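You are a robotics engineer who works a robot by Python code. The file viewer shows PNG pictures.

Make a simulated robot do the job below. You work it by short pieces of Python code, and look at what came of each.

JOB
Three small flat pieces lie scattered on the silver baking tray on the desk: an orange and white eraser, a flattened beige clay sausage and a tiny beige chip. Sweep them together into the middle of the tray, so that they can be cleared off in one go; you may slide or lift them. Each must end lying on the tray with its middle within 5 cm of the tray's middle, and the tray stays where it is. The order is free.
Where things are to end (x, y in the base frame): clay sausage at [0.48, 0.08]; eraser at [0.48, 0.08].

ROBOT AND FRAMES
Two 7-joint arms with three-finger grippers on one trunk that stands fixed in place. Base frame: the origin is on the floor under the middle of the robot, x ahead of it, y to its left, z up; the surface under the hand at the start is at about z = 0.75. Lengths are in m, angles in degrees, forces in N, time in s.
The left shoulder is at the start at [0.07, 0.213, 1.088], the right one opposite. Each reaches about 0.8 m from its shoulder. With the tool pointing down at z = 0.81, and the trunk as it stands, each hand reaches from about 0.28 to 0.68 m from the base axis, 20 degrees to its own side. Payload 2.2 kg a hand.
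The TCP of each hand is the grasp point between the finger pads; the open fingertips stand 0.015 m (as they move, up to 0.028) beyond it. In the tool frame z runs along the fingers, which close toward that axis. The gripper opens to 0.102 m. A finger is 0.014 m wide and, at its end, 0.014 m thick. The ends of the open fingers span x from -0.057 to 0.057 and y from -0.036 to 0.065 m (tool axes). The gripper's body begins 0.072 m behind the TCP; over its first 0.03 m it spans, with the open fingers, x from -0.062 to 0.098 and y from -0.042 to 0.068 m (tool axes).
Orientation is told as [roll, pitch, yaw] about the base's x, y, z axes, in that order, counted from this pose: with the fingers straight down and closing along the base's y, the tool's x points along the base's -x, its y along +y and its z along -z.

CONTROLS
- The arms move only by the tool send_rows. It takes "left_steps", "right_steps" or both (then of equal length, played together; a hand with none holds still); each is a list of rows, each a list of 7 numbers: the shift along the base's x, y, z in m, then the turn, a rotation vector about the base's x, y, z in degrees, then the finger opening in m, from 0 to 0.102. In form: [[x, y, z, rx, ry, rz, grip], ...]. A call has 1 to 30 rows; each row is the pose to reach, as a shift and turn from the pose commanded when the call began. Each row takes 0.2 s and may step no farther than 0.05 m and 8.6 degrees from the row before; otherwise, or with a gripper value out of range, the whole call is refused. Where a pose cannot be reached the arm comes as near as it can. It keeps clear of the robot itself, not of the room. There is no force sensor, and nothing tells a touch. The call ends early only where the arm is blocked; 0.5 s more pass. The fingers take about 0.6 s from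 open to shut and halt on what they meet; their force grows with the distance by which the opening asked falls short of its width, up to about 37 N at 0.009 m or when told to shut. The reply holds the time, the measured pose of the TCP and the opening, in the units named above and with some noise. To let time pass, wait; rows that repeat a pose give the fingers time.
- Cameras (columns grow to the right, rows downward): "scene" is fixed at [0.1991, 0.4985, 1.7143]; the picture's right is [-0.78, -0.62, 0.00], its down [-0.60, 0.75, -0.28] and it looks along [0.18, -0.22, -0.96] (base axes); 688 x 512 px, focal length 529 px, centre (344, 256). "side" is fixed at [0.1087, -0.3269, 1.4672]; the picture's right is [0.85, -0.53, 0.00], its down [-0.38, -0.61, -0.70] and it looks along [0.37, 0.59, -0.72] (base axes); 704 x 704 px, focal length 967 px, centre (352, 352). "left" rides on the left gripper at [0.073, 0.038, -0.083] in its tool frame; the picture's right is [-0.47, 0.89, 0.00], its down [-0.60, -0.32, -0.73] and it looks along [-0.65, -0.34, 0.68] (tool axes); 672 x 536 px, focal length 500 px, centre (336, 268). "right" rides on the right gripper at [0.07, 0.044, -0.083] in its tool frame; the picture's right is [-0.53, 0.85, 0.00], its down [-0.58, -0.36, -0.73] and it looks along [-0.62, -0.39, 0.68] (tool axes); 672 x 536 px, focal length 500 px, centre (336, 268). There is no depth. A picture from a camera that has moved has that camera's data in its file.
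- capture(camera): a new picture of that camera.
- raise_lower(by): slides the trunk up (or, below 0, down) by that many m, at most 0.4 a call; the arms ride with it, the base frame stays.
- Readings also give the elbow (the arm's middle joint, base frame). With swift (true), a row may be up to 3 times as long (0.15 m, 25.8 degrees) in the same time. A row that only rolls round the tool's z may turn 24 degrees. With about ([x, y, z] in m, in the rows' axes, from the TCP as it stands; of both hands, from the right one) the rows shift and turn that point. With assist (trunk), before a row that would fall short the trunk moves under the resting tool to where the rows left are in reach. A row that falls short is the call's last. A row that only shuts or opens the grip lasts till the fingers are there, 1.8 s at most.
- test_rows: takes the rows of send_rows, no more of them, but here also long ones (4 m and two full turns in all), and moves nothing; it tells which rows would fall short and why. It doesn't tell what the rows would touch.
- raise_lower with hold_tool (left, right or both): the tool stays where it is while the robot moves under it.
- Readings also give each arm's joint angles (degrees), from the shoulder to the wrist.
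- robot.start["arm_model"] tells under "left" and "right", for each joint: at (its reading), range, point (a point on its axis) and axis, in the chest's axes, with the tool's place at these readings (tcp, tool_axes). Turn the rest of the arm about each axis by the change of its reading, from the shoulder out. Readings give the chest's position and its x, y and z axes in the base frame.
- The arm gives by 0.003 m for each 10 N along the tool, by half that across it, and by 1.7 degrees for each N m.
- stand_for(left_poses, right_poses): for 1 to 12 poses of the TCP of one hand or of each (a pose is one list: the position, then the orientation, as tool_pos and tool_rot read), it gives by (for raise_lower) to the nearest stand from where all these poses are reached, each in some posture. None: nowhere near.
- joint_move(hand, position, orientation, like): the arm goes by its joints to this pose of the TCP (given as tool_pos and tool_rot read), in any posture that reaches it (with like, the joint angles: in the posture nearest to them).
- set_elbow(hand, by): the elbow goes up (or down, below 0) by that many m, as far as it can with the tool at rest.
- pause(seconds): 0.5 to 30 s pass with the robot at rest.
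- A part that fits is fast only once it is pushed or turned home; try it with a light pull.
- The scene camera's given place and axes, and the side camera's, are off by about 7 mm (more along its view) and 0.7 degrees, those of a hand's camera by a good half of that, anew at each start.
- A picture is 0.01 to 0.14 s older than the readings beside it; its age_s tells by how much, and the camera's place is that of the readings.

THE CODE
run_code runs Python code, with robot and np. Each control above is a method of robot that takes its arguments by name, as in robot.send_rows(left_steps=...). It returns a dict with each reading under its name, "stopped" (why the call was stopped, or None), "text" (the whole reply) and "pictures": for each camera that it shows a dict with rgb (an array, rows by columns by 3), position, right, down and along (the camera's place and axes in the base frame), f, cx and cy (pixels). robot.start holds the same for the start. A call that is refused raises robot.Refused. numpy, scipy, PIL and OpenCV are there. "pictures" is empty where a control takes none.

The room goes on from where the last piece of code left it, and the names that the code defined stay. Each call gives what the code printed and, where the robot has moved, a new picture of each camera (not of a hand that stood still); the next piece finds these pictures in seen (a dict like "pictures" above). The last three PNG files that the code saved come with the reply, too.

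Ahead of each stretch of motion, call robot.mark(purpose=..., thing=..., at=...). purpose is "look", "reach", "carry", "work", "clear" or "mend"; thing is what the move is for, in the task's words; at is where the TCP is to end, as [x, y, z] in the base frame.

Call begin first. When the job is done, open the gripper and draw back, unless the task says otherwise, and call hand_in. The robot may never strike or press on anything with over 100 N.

Request:
begin()

```text
The code runs in /workdir/runs/start0.
time: 0.0
left_tool_pos: [0.3382, 0.3592, 1.0003]
left_tool_rot: [-0.1, -0.1, 0.1]
left_gripper_width: 0.1001
left_joint angles: [2.0, 109.9, 12.6, 122.3, 114.5, -91.2, 34.5]
left_elbow: [0.0945, 0.4962, 1.2003]
right_tool_pos: [0.4752, 0.0207, 0.9745]
right_tool_rot: [0.1, -0.1, 0.1]
right_gripper_width: 0.0993
right_joint angles: [102.5, 9.4, -88.0, 80.8, -78.5, 95.9, -107.8]
right_elbow: [0.3657, -0.2333, 1.154]
trunk travel left (down, up): [-0.625, 0.315]
chest position: [0.0005, 0.0007, 1.0875]
chest axes: [[1.0, 0.0004, 0.0], [-0.0004, 1.0, 0.0], [0.0, 0.0, 1.0]]
at 0 s; pictures: scene, right, left, side
```

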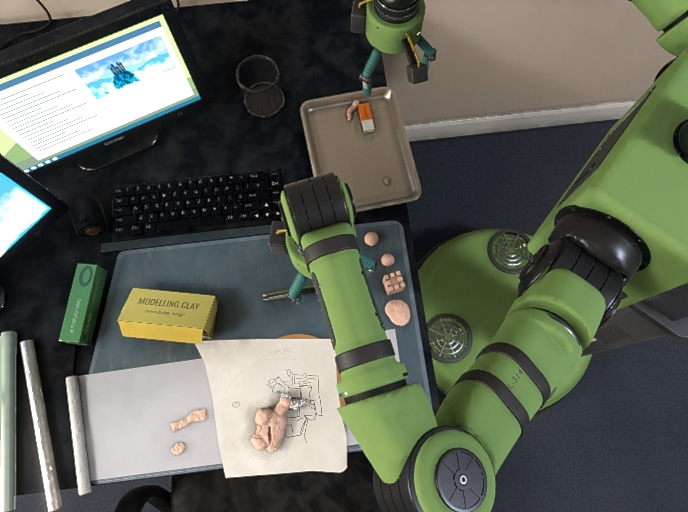

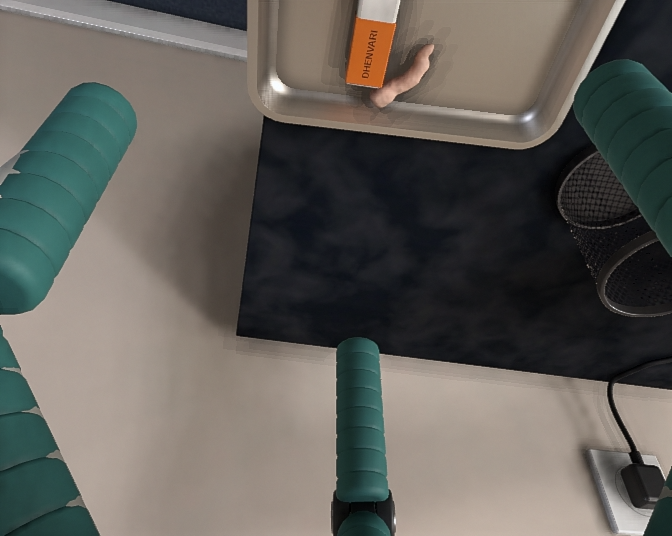

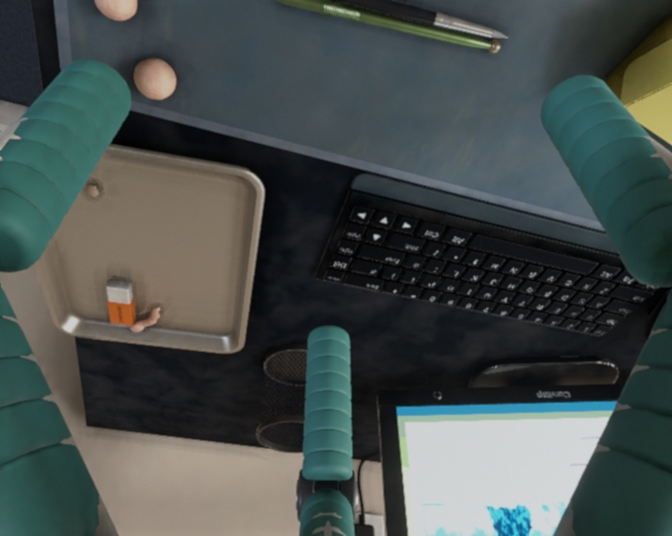

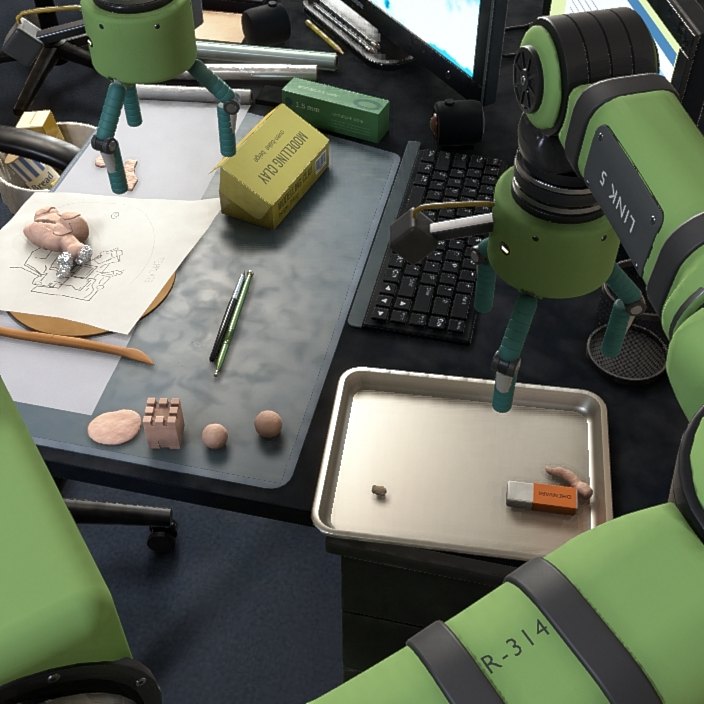

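```python
from PIL import Image
import json
S=robot.start
print(S.keys())
P=S['pictures']
for k,p in P.items():
    print(k,{a:(np.round(b,4).tolist() if a!='rgb' else b.shape) for a,b in p.items()})
print(S['arm_model'])
def crop(p,box,s,name):
    im=Image.fromarray(p['rgb']).crop(box)
    im=im.resize((im.width*s,im.height*s),Image.BICUBIC); im.save(name)
crop(P['side'],(300,350,630,570),4,'a.png')
crop(P['scene'],(290,75,440,225),7,'b.png')
crop(P['right'],(230,0,640,170),3,'c.png')
```

```text
dict_keys(['stopped', 'text', 'time', 'left_tool_pos', 'left_tool_rot', 'left_gripper_width', 'left_joint angles', 'left_elbow', 'right_tool_pos', 'right_tool_rot', 'right_gripper_width', 'right_joint angles', 'right_elbow', 'trunk travel left (down, up)', 'chest position', 'chest axes', 'pictures', 'arm_model'])
scene {'position': [0.1991, 0.4985, 1.7143], 'right': [-0.7814, -0.624, 0.0], 'down': [-0.5987, 0.7498, -0.2817], 'along': [0.1758, -0.2201, -0.9595], 'f': 529.2, 'cx': 344.0, 'cy': 256.0, 'age_s': 0.074, 'rgb': (512, 688, 3)}
right {'position': [0.4075, 0.0643, 1.0577], 'right': [0.5348, 0.845, 0.0002], 'down': [0.5759, -0.3647, 0.7316], 'along': [0.6182, -0.3912, -0.6817], 'f': 499.7, 'cx': 336.0, 'cy': 268.0, 'age_s': 0.029, 'rgb': (536, 672, 3)}
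left {'position': [0.2652, 0.3972, 1.0834], 'right': [0.463, 0.8864, -0.0011], 'down': [0.6047, -0.315, 0.7315], 'along': [0.648, -0.3393, -0.6818], 'f': 499.7, 'cx': 336.0, 'cy': 268.0, 'age_s': 0.041, 'rgb': (536, 672, 3)}
side {'position': [0.1087, -0.3269, 1.4672], 'right': [0.8483, -0.5295, 0.0], 'down': [-0.3796, -0.6082, -0.6971], 'along': [0.3691, 0.5914, -0.717], 'f': 967.1, 'cx': 352.0, 'cy': 352.0, 'age_s': 0.078, 'rgb': (704, 704, 3)}
{'left': {'at': [2.04, 109.89, 12.58, 122.31, 114.54, -91.16, 34.49], 'range': [[-66.0, 170.0], [-23.0, 147.0], [-147.0, 147.0], [2.0, 144.0], [-164.0, 164.0], [-115.0, 115.0], [-172.0, 172.0]], 'point': [[0.07, 0.1462, 0.0], [0.07, 0.2133, 0.0], [0.0689, 0.2984, 0.0308], [0.0942, 0.4948, 0.1094], [0.1822, 0.4661, 0.1232], [0.3383, 0.3591, 0.1271], [0.3384, 0.3591, 0.0721]], 'axis': [[0.0, -1.0, 0.0], [0.9994, 0.0, 0.0356], [0.0121, -0.9403, -0.34], [0.2503, 0.3321, -0.9095], [-0.8247, 0.5652, -0.0206], [-0.5653, -0.8249, -0.0001], [-0.0003, 0.0001, 1.0]], 'slides': [False, False, False, False, False, False, False], 'tcp': [0.3384, 0.3591, -0.0864], 'tool_axes': [[-1.0, -0.0011, -0.0003], [-0.0011, 1.0, -0.0001], [0.0003, -0.0001, -1.0]]}, 'right': {'at': [102.47, 9.44, -87.96, 80.8, -78.45, 95.92, -107.83], 'range': [[-66.0, 170.0], [-23.0, 147.0], [-147.0, 147.0], [2.0, 144.0], [-164.0, 164.0], [-115.0, 115.0], [-172.0, 172.0]], 'point': [[0.07, -0.1462, 0.0], [0.07, -0.2133, 0.0], [0.1572, -0.2281, 0.0193], [0.3649, -0.2344, 0.0662], [0.4186, -0.1593, 0.0812], [0.4763, 0.02, 0.1007], [0.4763, 0.02, 0.0457]], 'axis': [[0.0, -1.0, 0.0], [0.2159, 0.0, -0.9764], [0.9632, -0.164, 0.213], [-0.2215, -0.0352, 0.9745], [0.3045, 0.9469, 0.1034], [-0.952, 0.3061, 0.0001], [-0.0001, 0.0002, -1.0]], 'slides': [False, False, False, False,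 False, False, False], 'tcp': [0.4763, 0.02, -0.1128], 'tool_axes': [[-1.0, -0.0001, 0.0001], [-0.0001, 1.0, 0.0002], [-0.0001, 0.0002, -1.0]]}}
at 0 s; pictures: a.png, b.png, c.png
```

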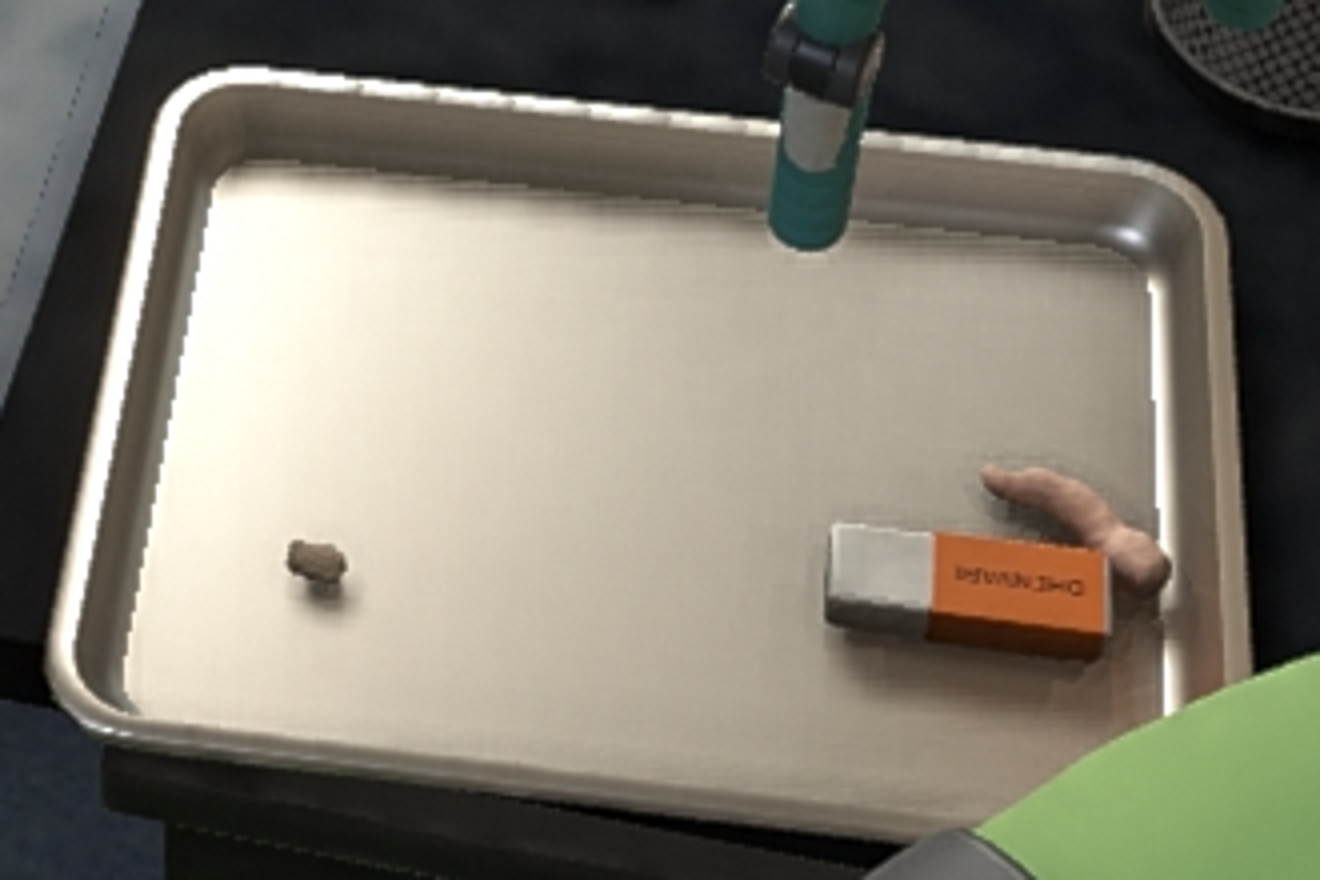

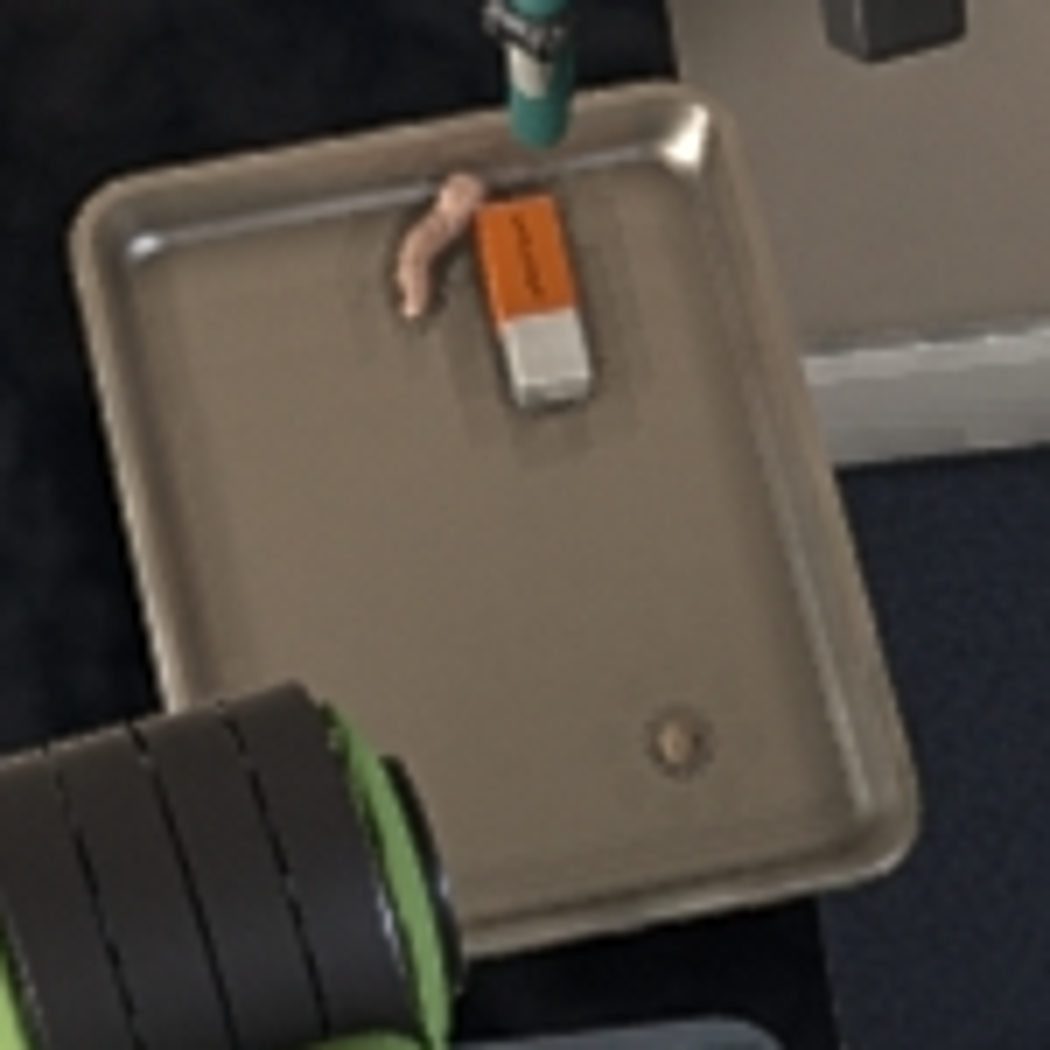

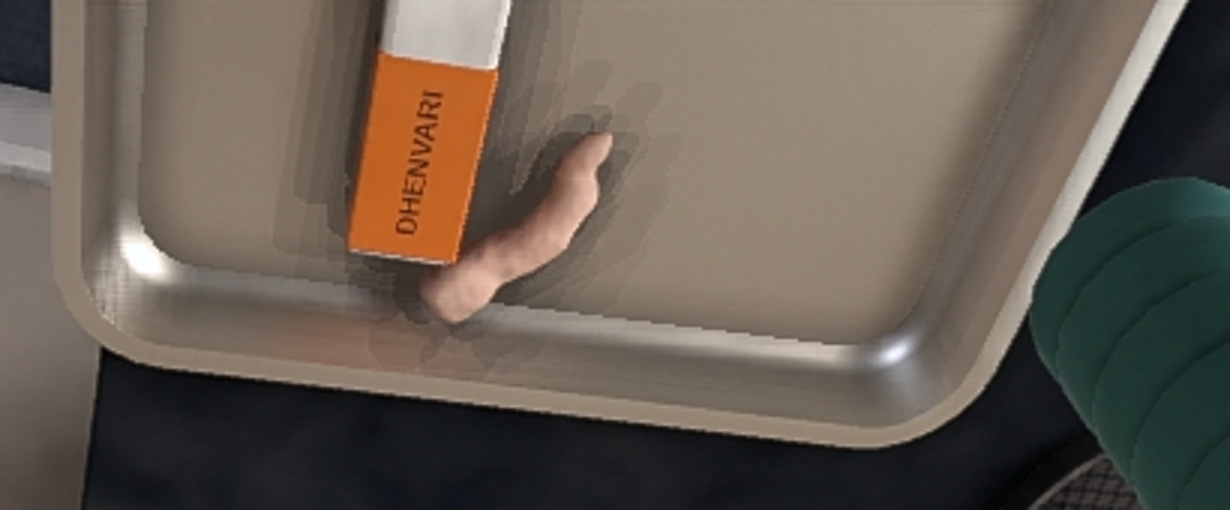

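```python
def ray(p,u,v):
    d=np.array(p['along'])+np.array(p['right'])*(u-p['cx'])/p['f']+np.array(p['down'])*(v-p['cy'])/p['f']
    return np.array(p['position']),d/np.linalg.norm(d)
def onz(p,u,v,z):
    o,d=ray(p,u,v); return o+d*(z-o[2])/d[2]
def proj(p,X):
    r=np.array(X)-np.array(p['position']); z=r@np.array(p['along'])
    return np.array([p['cx']+p['f']*(r@np.array(p['right']))/z,p['cy']+p['f']*(r@np.array(p['down']))/z])
def tri(obs):
    A=np.zeros((3,3));b=np.zeros(3)
    for p,u,v in obs:
        o,d=ray(p,u,v);M=np.eye(3)-np.outer(d,d);A+=M;b+=M@o
    X=np.linalg.solve(A,b)
    return X,[np.round(proj(p,X)-[u,v],1).tolist() for p,u,v in obs]
sd=lambda x,y:(P['side'],300+x/4,350+y/4)
sc=lambda x,y:(P['scene'],290+x/7,75+y/7)
rt=lambda x,y:(P['right'],230+x/3,y/3)
crop(P['left'],(30,130,280,370),5,'a.png')
pts={'orange_corner_near_saus':[sd(1106,552),sc(476,206),rt(456,263)],
'orange_corner_far':[sd(1104,632),sc(551,196),rt(349,249)],
'orange_white_saus':[sd(934,533),sc(499,321),rt(497,70)],
'orange_white_far':[sd(930,610),sc(576,308),rt(379,52)],
'saus_tip':[sd(984,472),sc(411,317),rt(608,134)],
'saus_head':[sd(1140,560),sc(461,194),rt(455,292)],
'chip':[sd(317,560),sc(677,741),(P['left'],93,189)]}
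for k,o in pts.items():
    X,e=tri(o);print(k,X.round(4),e)
    for i in range(3):
        print('    ',tri([o[j] for j in range(3) if j!=i])[0].round(4))
```

```text
orange_corner_near_saus [0.5546 0.0066 0.757 ] [[-0.6, 0.5], [0.1, 0.0], [0.9, 1.1]]
     [0.5553 0.0059 0.7546]
     [0.5541 0.0064 0.7577]
     [0.5551 0.0068 0.7571]
orange_corner_far [ 0.5394 -0.0101  0.7575] [[-0.5, 0.7], [0.3, -0.2], [1.7, 0.4]]
     [ 0.5416 -0.0126  0.7512]
     [ 0.5384 -0.0106  0.7595]
     [ 0.54   -0.0096  0.7572]
orange_white_saus [0.5256 0.0319 0.7558] [[-0.9, 0.6], [0.4, 0.2], [1.6, 2.8]]
     [0.5258 0.0315 0.7539]
     [0.5245 0.0316 0.757 ]
     [0.5265 0.032  0.7558]
orange_white_far [0.5101 0.015  0.7576] [[-1.0, 0.8], [0.5, 0.1], [2.5, 2.8]]
     [0.5108 0.0138 0.7536]
     [0.5086 0.0144 0.7597]
     [0.5113 0.0153 0.7573]
saus_tip [0.5507 0.0436 0.7483] [[-1.5, 0.4], [-0.3, -0.1], [-0.7, 1.7]]
     [0.5491 0.0445 0.7504]
     [0.5518 0.0441 0.7468]
     [0.5509 0.0432 0.7485]
saus_head [0.5627 0.003  0.7519] [[-0.5, 0.8], [0.2, -0.3], [1.7, 0.3]]
     [0.5648 0.001  0.7463]
     [0.5615 0.0024 0.7541]
     [0.5633 0.0035 0.7517]
chip [0.4037 0.1017 0.7536] [[-1.5, 0.1], [1.7, -0.5], [5.1, 1.4]]
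     [0.401  0.1063 0.7605]
     [0.4021 0.0997 0.7551]
     [0.4064 0.1032 0.75  ]
at 0 s; pictures: a.png
```

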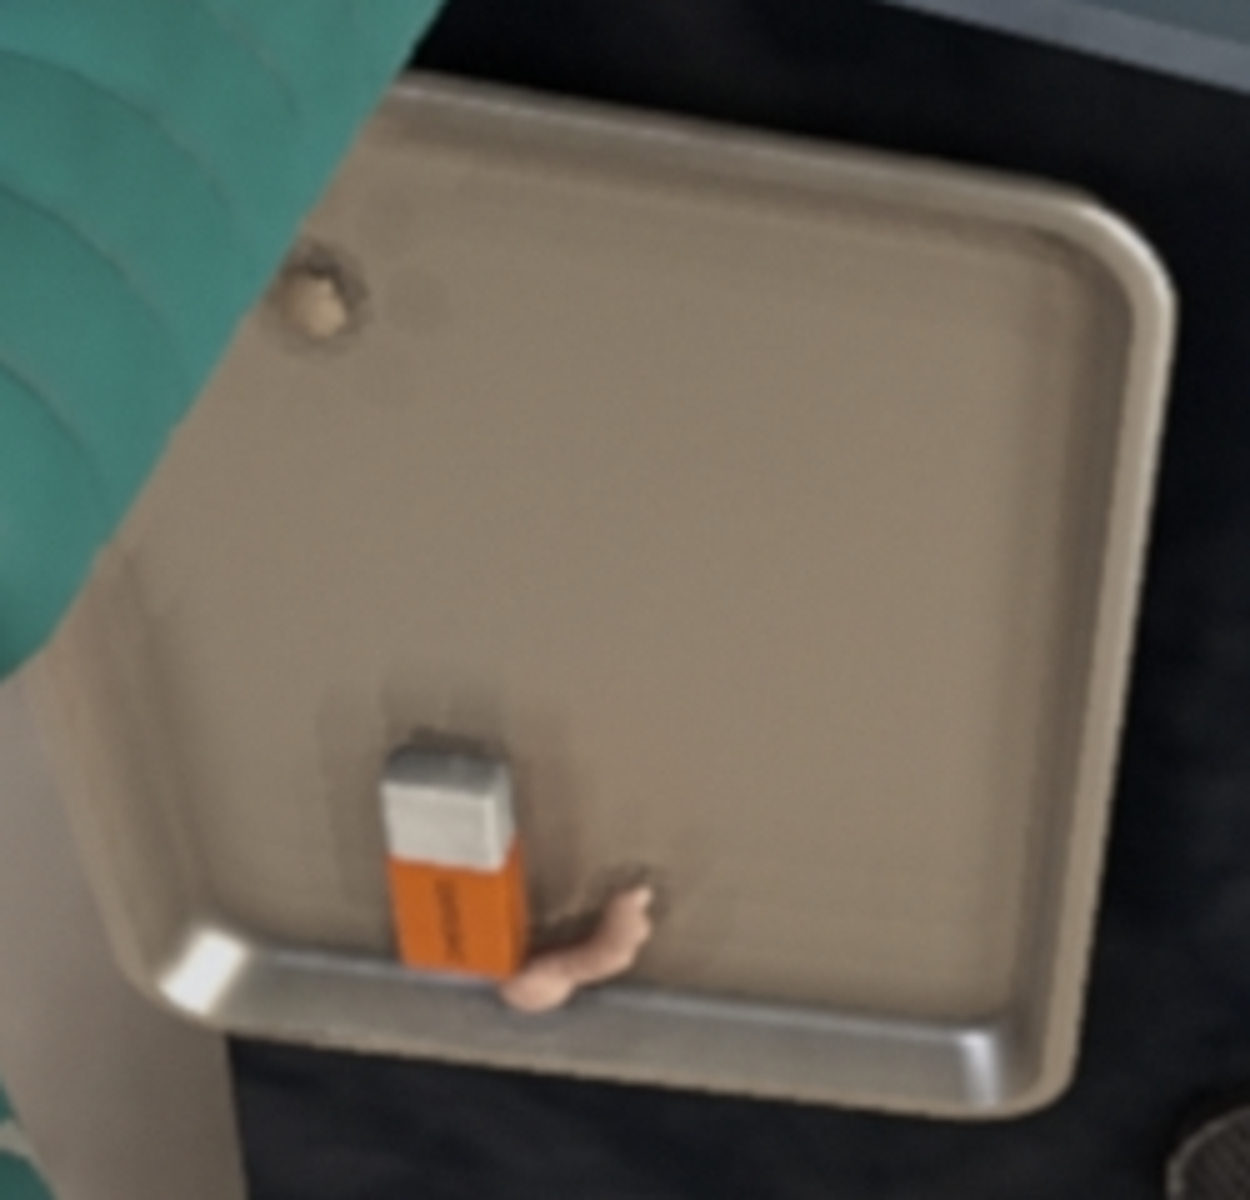

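```python
import cv2
def ortho(p,z,x0=0.31,x1=0.66,y0=-0.10,y1=0.25,res=0.0004,grid=True):
    xs=np.arange(x1,x0,-res); ys=np.arange(y1,y0,-res)
    Y,X=np.meshgrid(ys,xs)
    R=np.stack([X,Y,np.full_like(X,z)],-1)-np.array(p['position'])
    zz=R@np.array(p['along'])
    u=p['cx']+p['f']*(R@np.array(p['right']))/zz; v=p['cy']+p['f']*(R@np.array(p['down']))/zz
    im=cv2.remap(p['rgb'],u.astype('f4'),v.astype('f4'),cv2.INTER_CUBIC)
    if grid:
        for x in np.arange(np.ceil(x0/.02)*.02,x1,.02):
            r=int(round((x1-x)/res)); im[r:r+1,::4]=(0,255,255); cv2.putText(im,'%.2f'%x,(0,r),0,.4,(255,255,0))
        for y in np.arange(np.ceil(y0/.02)*.02,y1,.02):
            c=int(round((y1-y)/res)); im[::4,c:c+1]=(0,255,255); cv2.putText(im,'%.2f'%y,(c,12),0,.4,(255,255,0))
    return im
Image.fromarray(np.hstack([ortho(P['side'],0.746),ortho(P['scene'],0.746)])).save('a.png')
Image.fromarray(np.hstack([ortho(P['left'],0.746),ortho(P['right'],0.746)])).save('b.png')
Image.fromarray(np.hstack([ortho(P['side'],0.767),ortho(P['scene'],0.767)])).save('c.png')
```

```text
at 0 s; pictures: a.png, b.png, c.png
```

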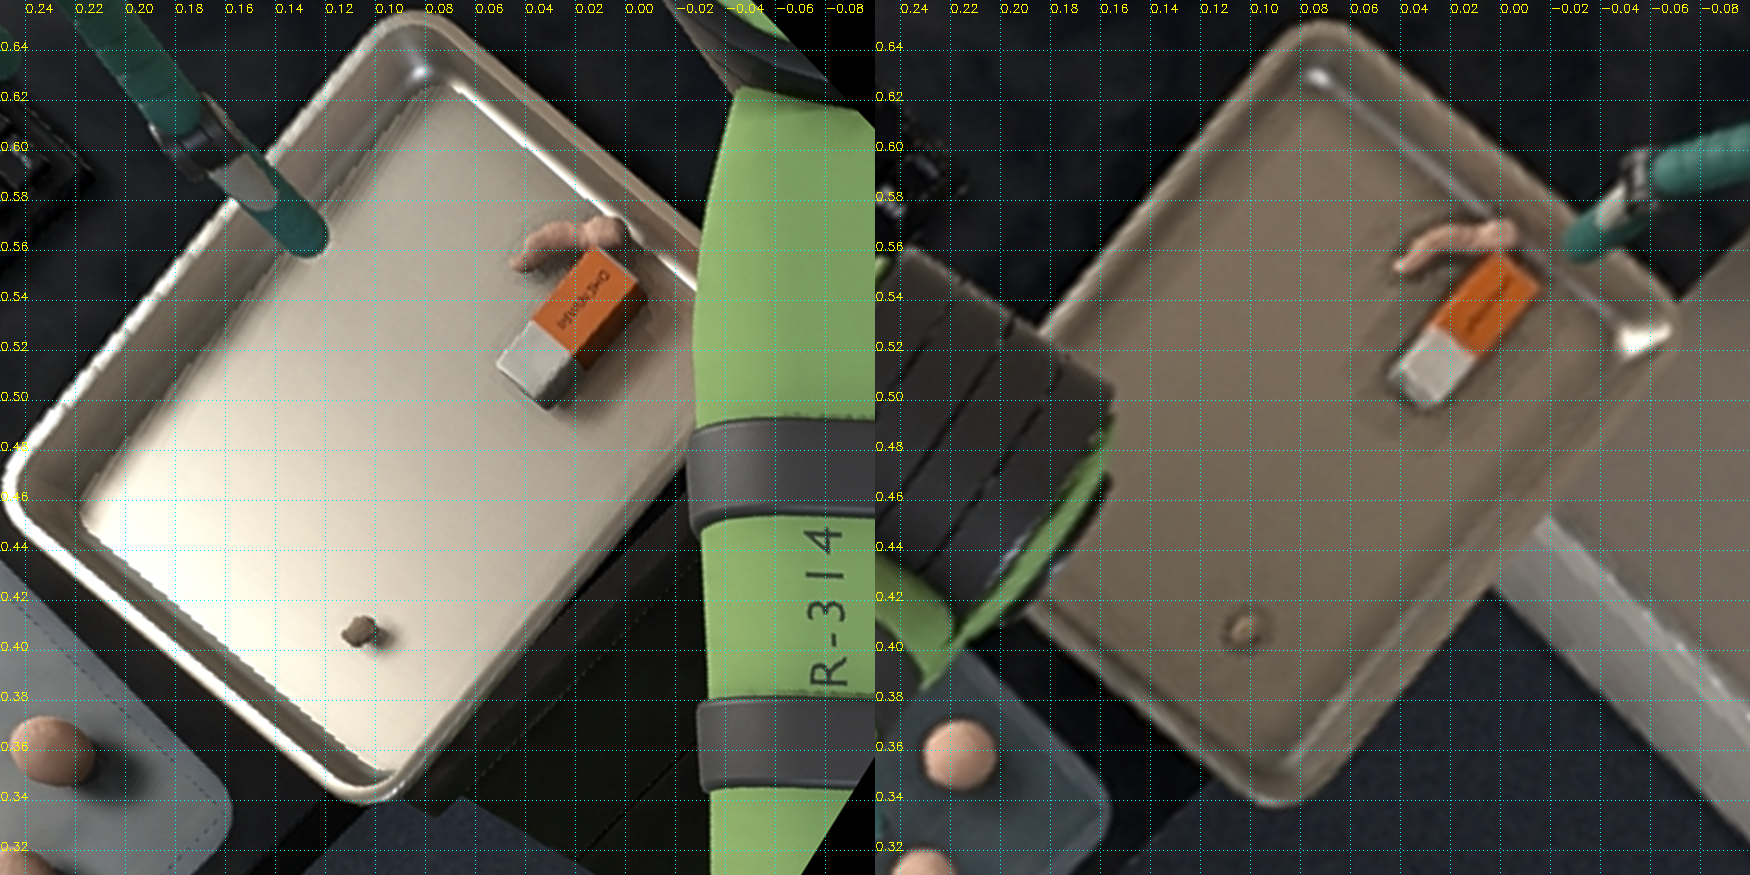

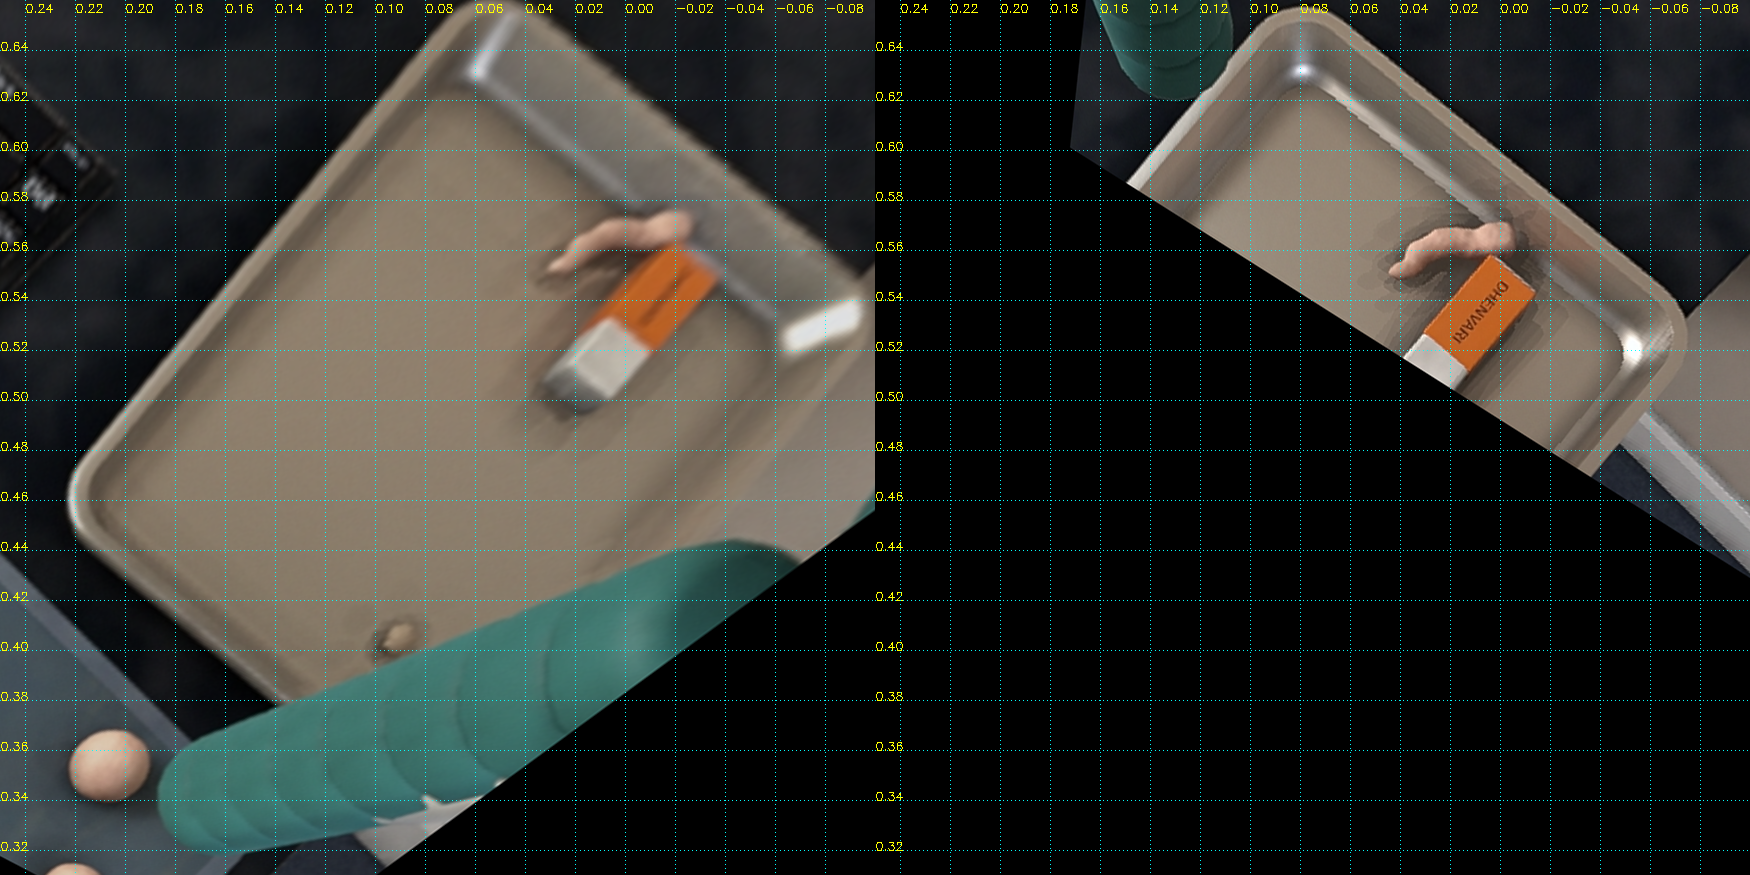

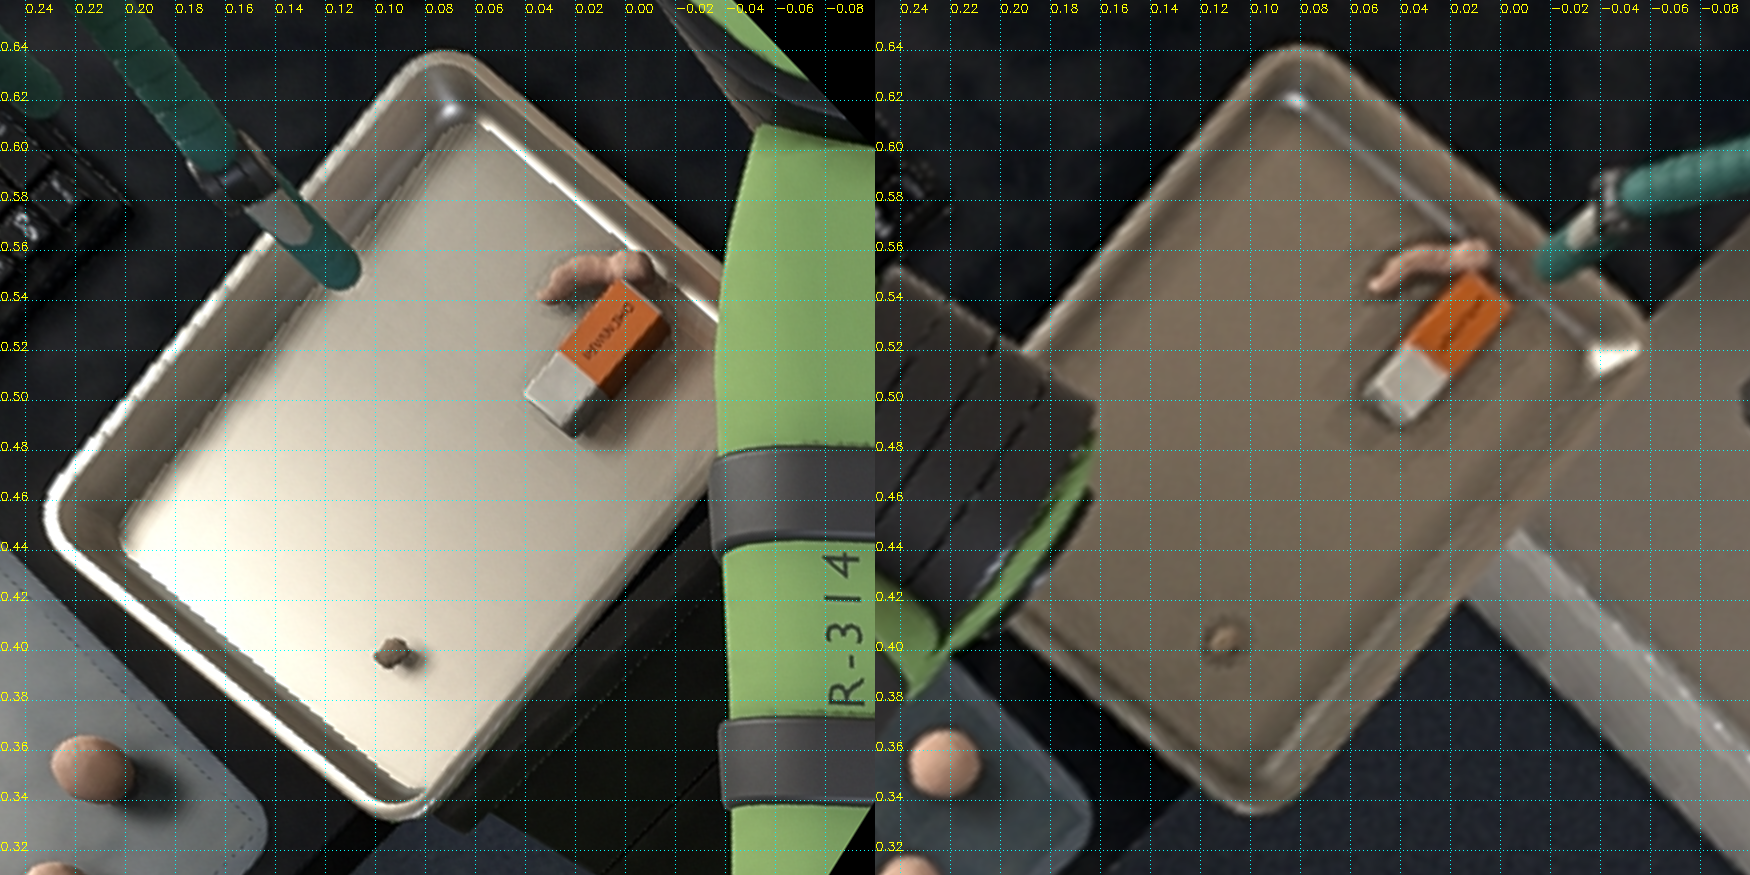

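```python
cmd={'p':np.array([0.4757,0.0206,0.9746]),'yaw':0.0,'g':0.100}
views=[(P['right'],np.array(S['right_tool_pos']),np.array(S['right_tool_rot']))]
def rows_for(way,n):
    # way: list of (x,y,z,yaw,grip); smooth path through them in n rows
    from scipy.interpolate import PchipInterpolator
    W=np.array([[*cmd['p'],cmd['yaw'],cmd['g']]]+[list(w) for w in way],float)
    d=np.sqrt((np.diff(W[:,:3],axis=0)**2).sum(1)+(np.diff(W[:,3])*0.002)**2)+1e-6
    s=np.r_[0,np.cumsum(d)]/d.sum()
    f=PchipInterpolator(s,W,axis=0)
    t=np.arange(1,n+1)/n; u=0.35*t+0.65*(0.5-0.5*np.cos(np.pi*t))
    Q=f(np.clip(u,0,1))
    return [[*(q[:3]-cmd['p']).round(5).tolist(),0,0,round(float(q[3]-cmd['yaw']),3),round(float(np.clip(q[4],0,0.102)),4)] for q in Q],W[-1]
def show(r):
    print('t',r['time'],'stopped',r['stopped'],r['right_tool_pos'],r['right_tool_rot'],'w',r['right_gripper_width'],r['right_joint angles'],'chest',r['chest position'])
def go(way,n,test=False):
    global last
    rows,e=rows_for(way,n)
    if test:
        print(robot.test_rows(right_steps=rows)['text']); return
    r=robot.send_rows(right_steps=rows)
    cmd['p']=e[:3].copy();cmd['yaw']=e[3];cmd['g']=e[4]; last=r; show(r); return r
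way=[(0.5173,0.0133,0.835,-41,0.050)]
go(way,8,test=True)
print(robot.stand_for(right_poses=[[0.517,0.013,0.774,0,0,-41],[0.56,0.025,0.772,0,0,-76],[0.40,0.10,0.772,0,0,-60],[0.48,0.08,0.772,0,0,-60]])['text'])
robot.mark(purpose='reach',thing='eraser',at=[0.517,0.013,0.776])
r=go(way,8)
print(r['pictures'].keys())
```

```text
every row is in reach
by: -0.1
t 2.1 stopped None [0.517, 0.0136, 0.8353] [0.0, 0.3, -41.2] w 0.0481 [89.6, 7.4, -97.1, 71.8, -87.9, 83.0, -74.6] chest [0.0006, 0.0007, 1.0875]
dict_keys([])
at 2 s; pictures: scene, right, side
```

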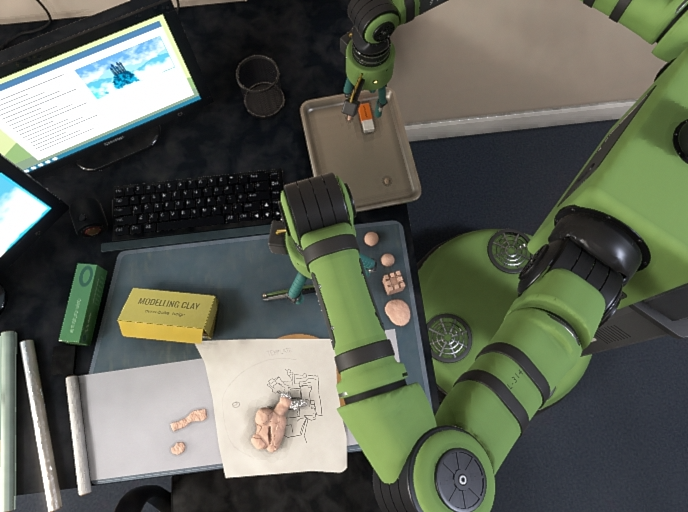

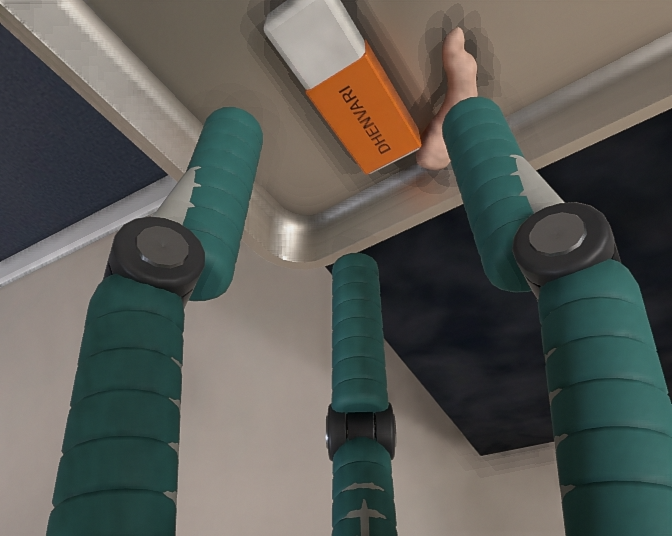

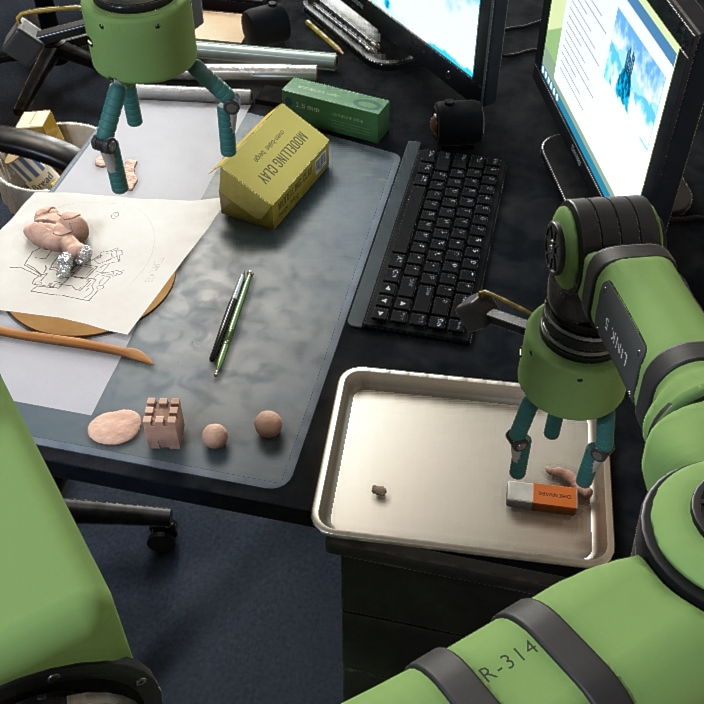

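```python
V1=dict(seen); R1=last
for q in [[0.517,0.013,0.774,0,0,-41],[0.56,0.025,0.772,0,0,-76],[0.40,0.10,0.772,0,0,-60],[0.48,0.08,0.772,0,0,-60],[0.50,0.095,0.772,0,0,-76],[0.47,0.06,0.772,0,0,-41]]:
    print(q,robot.stand_for(right_poses=[q])['text'])
    print('   ',robot.test_rows(right_steps=[[*(np.array(q[:3])-cmd['p']),0,0,q[5]-cmd['yaw'],0.05]])['text'])
crop(V1['right'],(170,0,560,310),4,'a.png')
crop(V1['side'],(490,380,630,530),8,'b.png')
crop(V1['scene'],(330,70,410,150),12,'c.png')
print({a:np.round(b,4).tolist() for a,b in V1['right'].items() if a!='rgb'})
```

```text
[0.517, 0.013, 0.774, 0, 0, -41] by: -0.1
    every row is in reach
[0.56, 0.025, 0.772, 0, 0, -76] by: -0.1
    every row is in reach
[0.4, 0.1, 0.772, 0, 0, -60] by: 0.0
    every row is in reach
[0.48, 0.08, 0.772, 0, 0, -60] by: -0.1
    every row is in reach
[0.5, 0.095, 0.772, 0, 0, -76] by: -0.1
    every row is in reach
[0.47, 0.06, 0.772, 0, 0, -41] by: -0.1
    every row is in reach
{'position': [0.4946, 0.0915, 0.9181], 'right': [0.9589, 0.284, -0.0034], 'down': [0.1968, -0.6556, 0.729], 'along': [0.2048, -0.6996, -0.6845], 'f': 499.7, 'cx': 336.0, 'cy': 268.0, 'age_s': 0.053}
at 2 s; pictures: scene, side, a.png, b.png, c.png
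```

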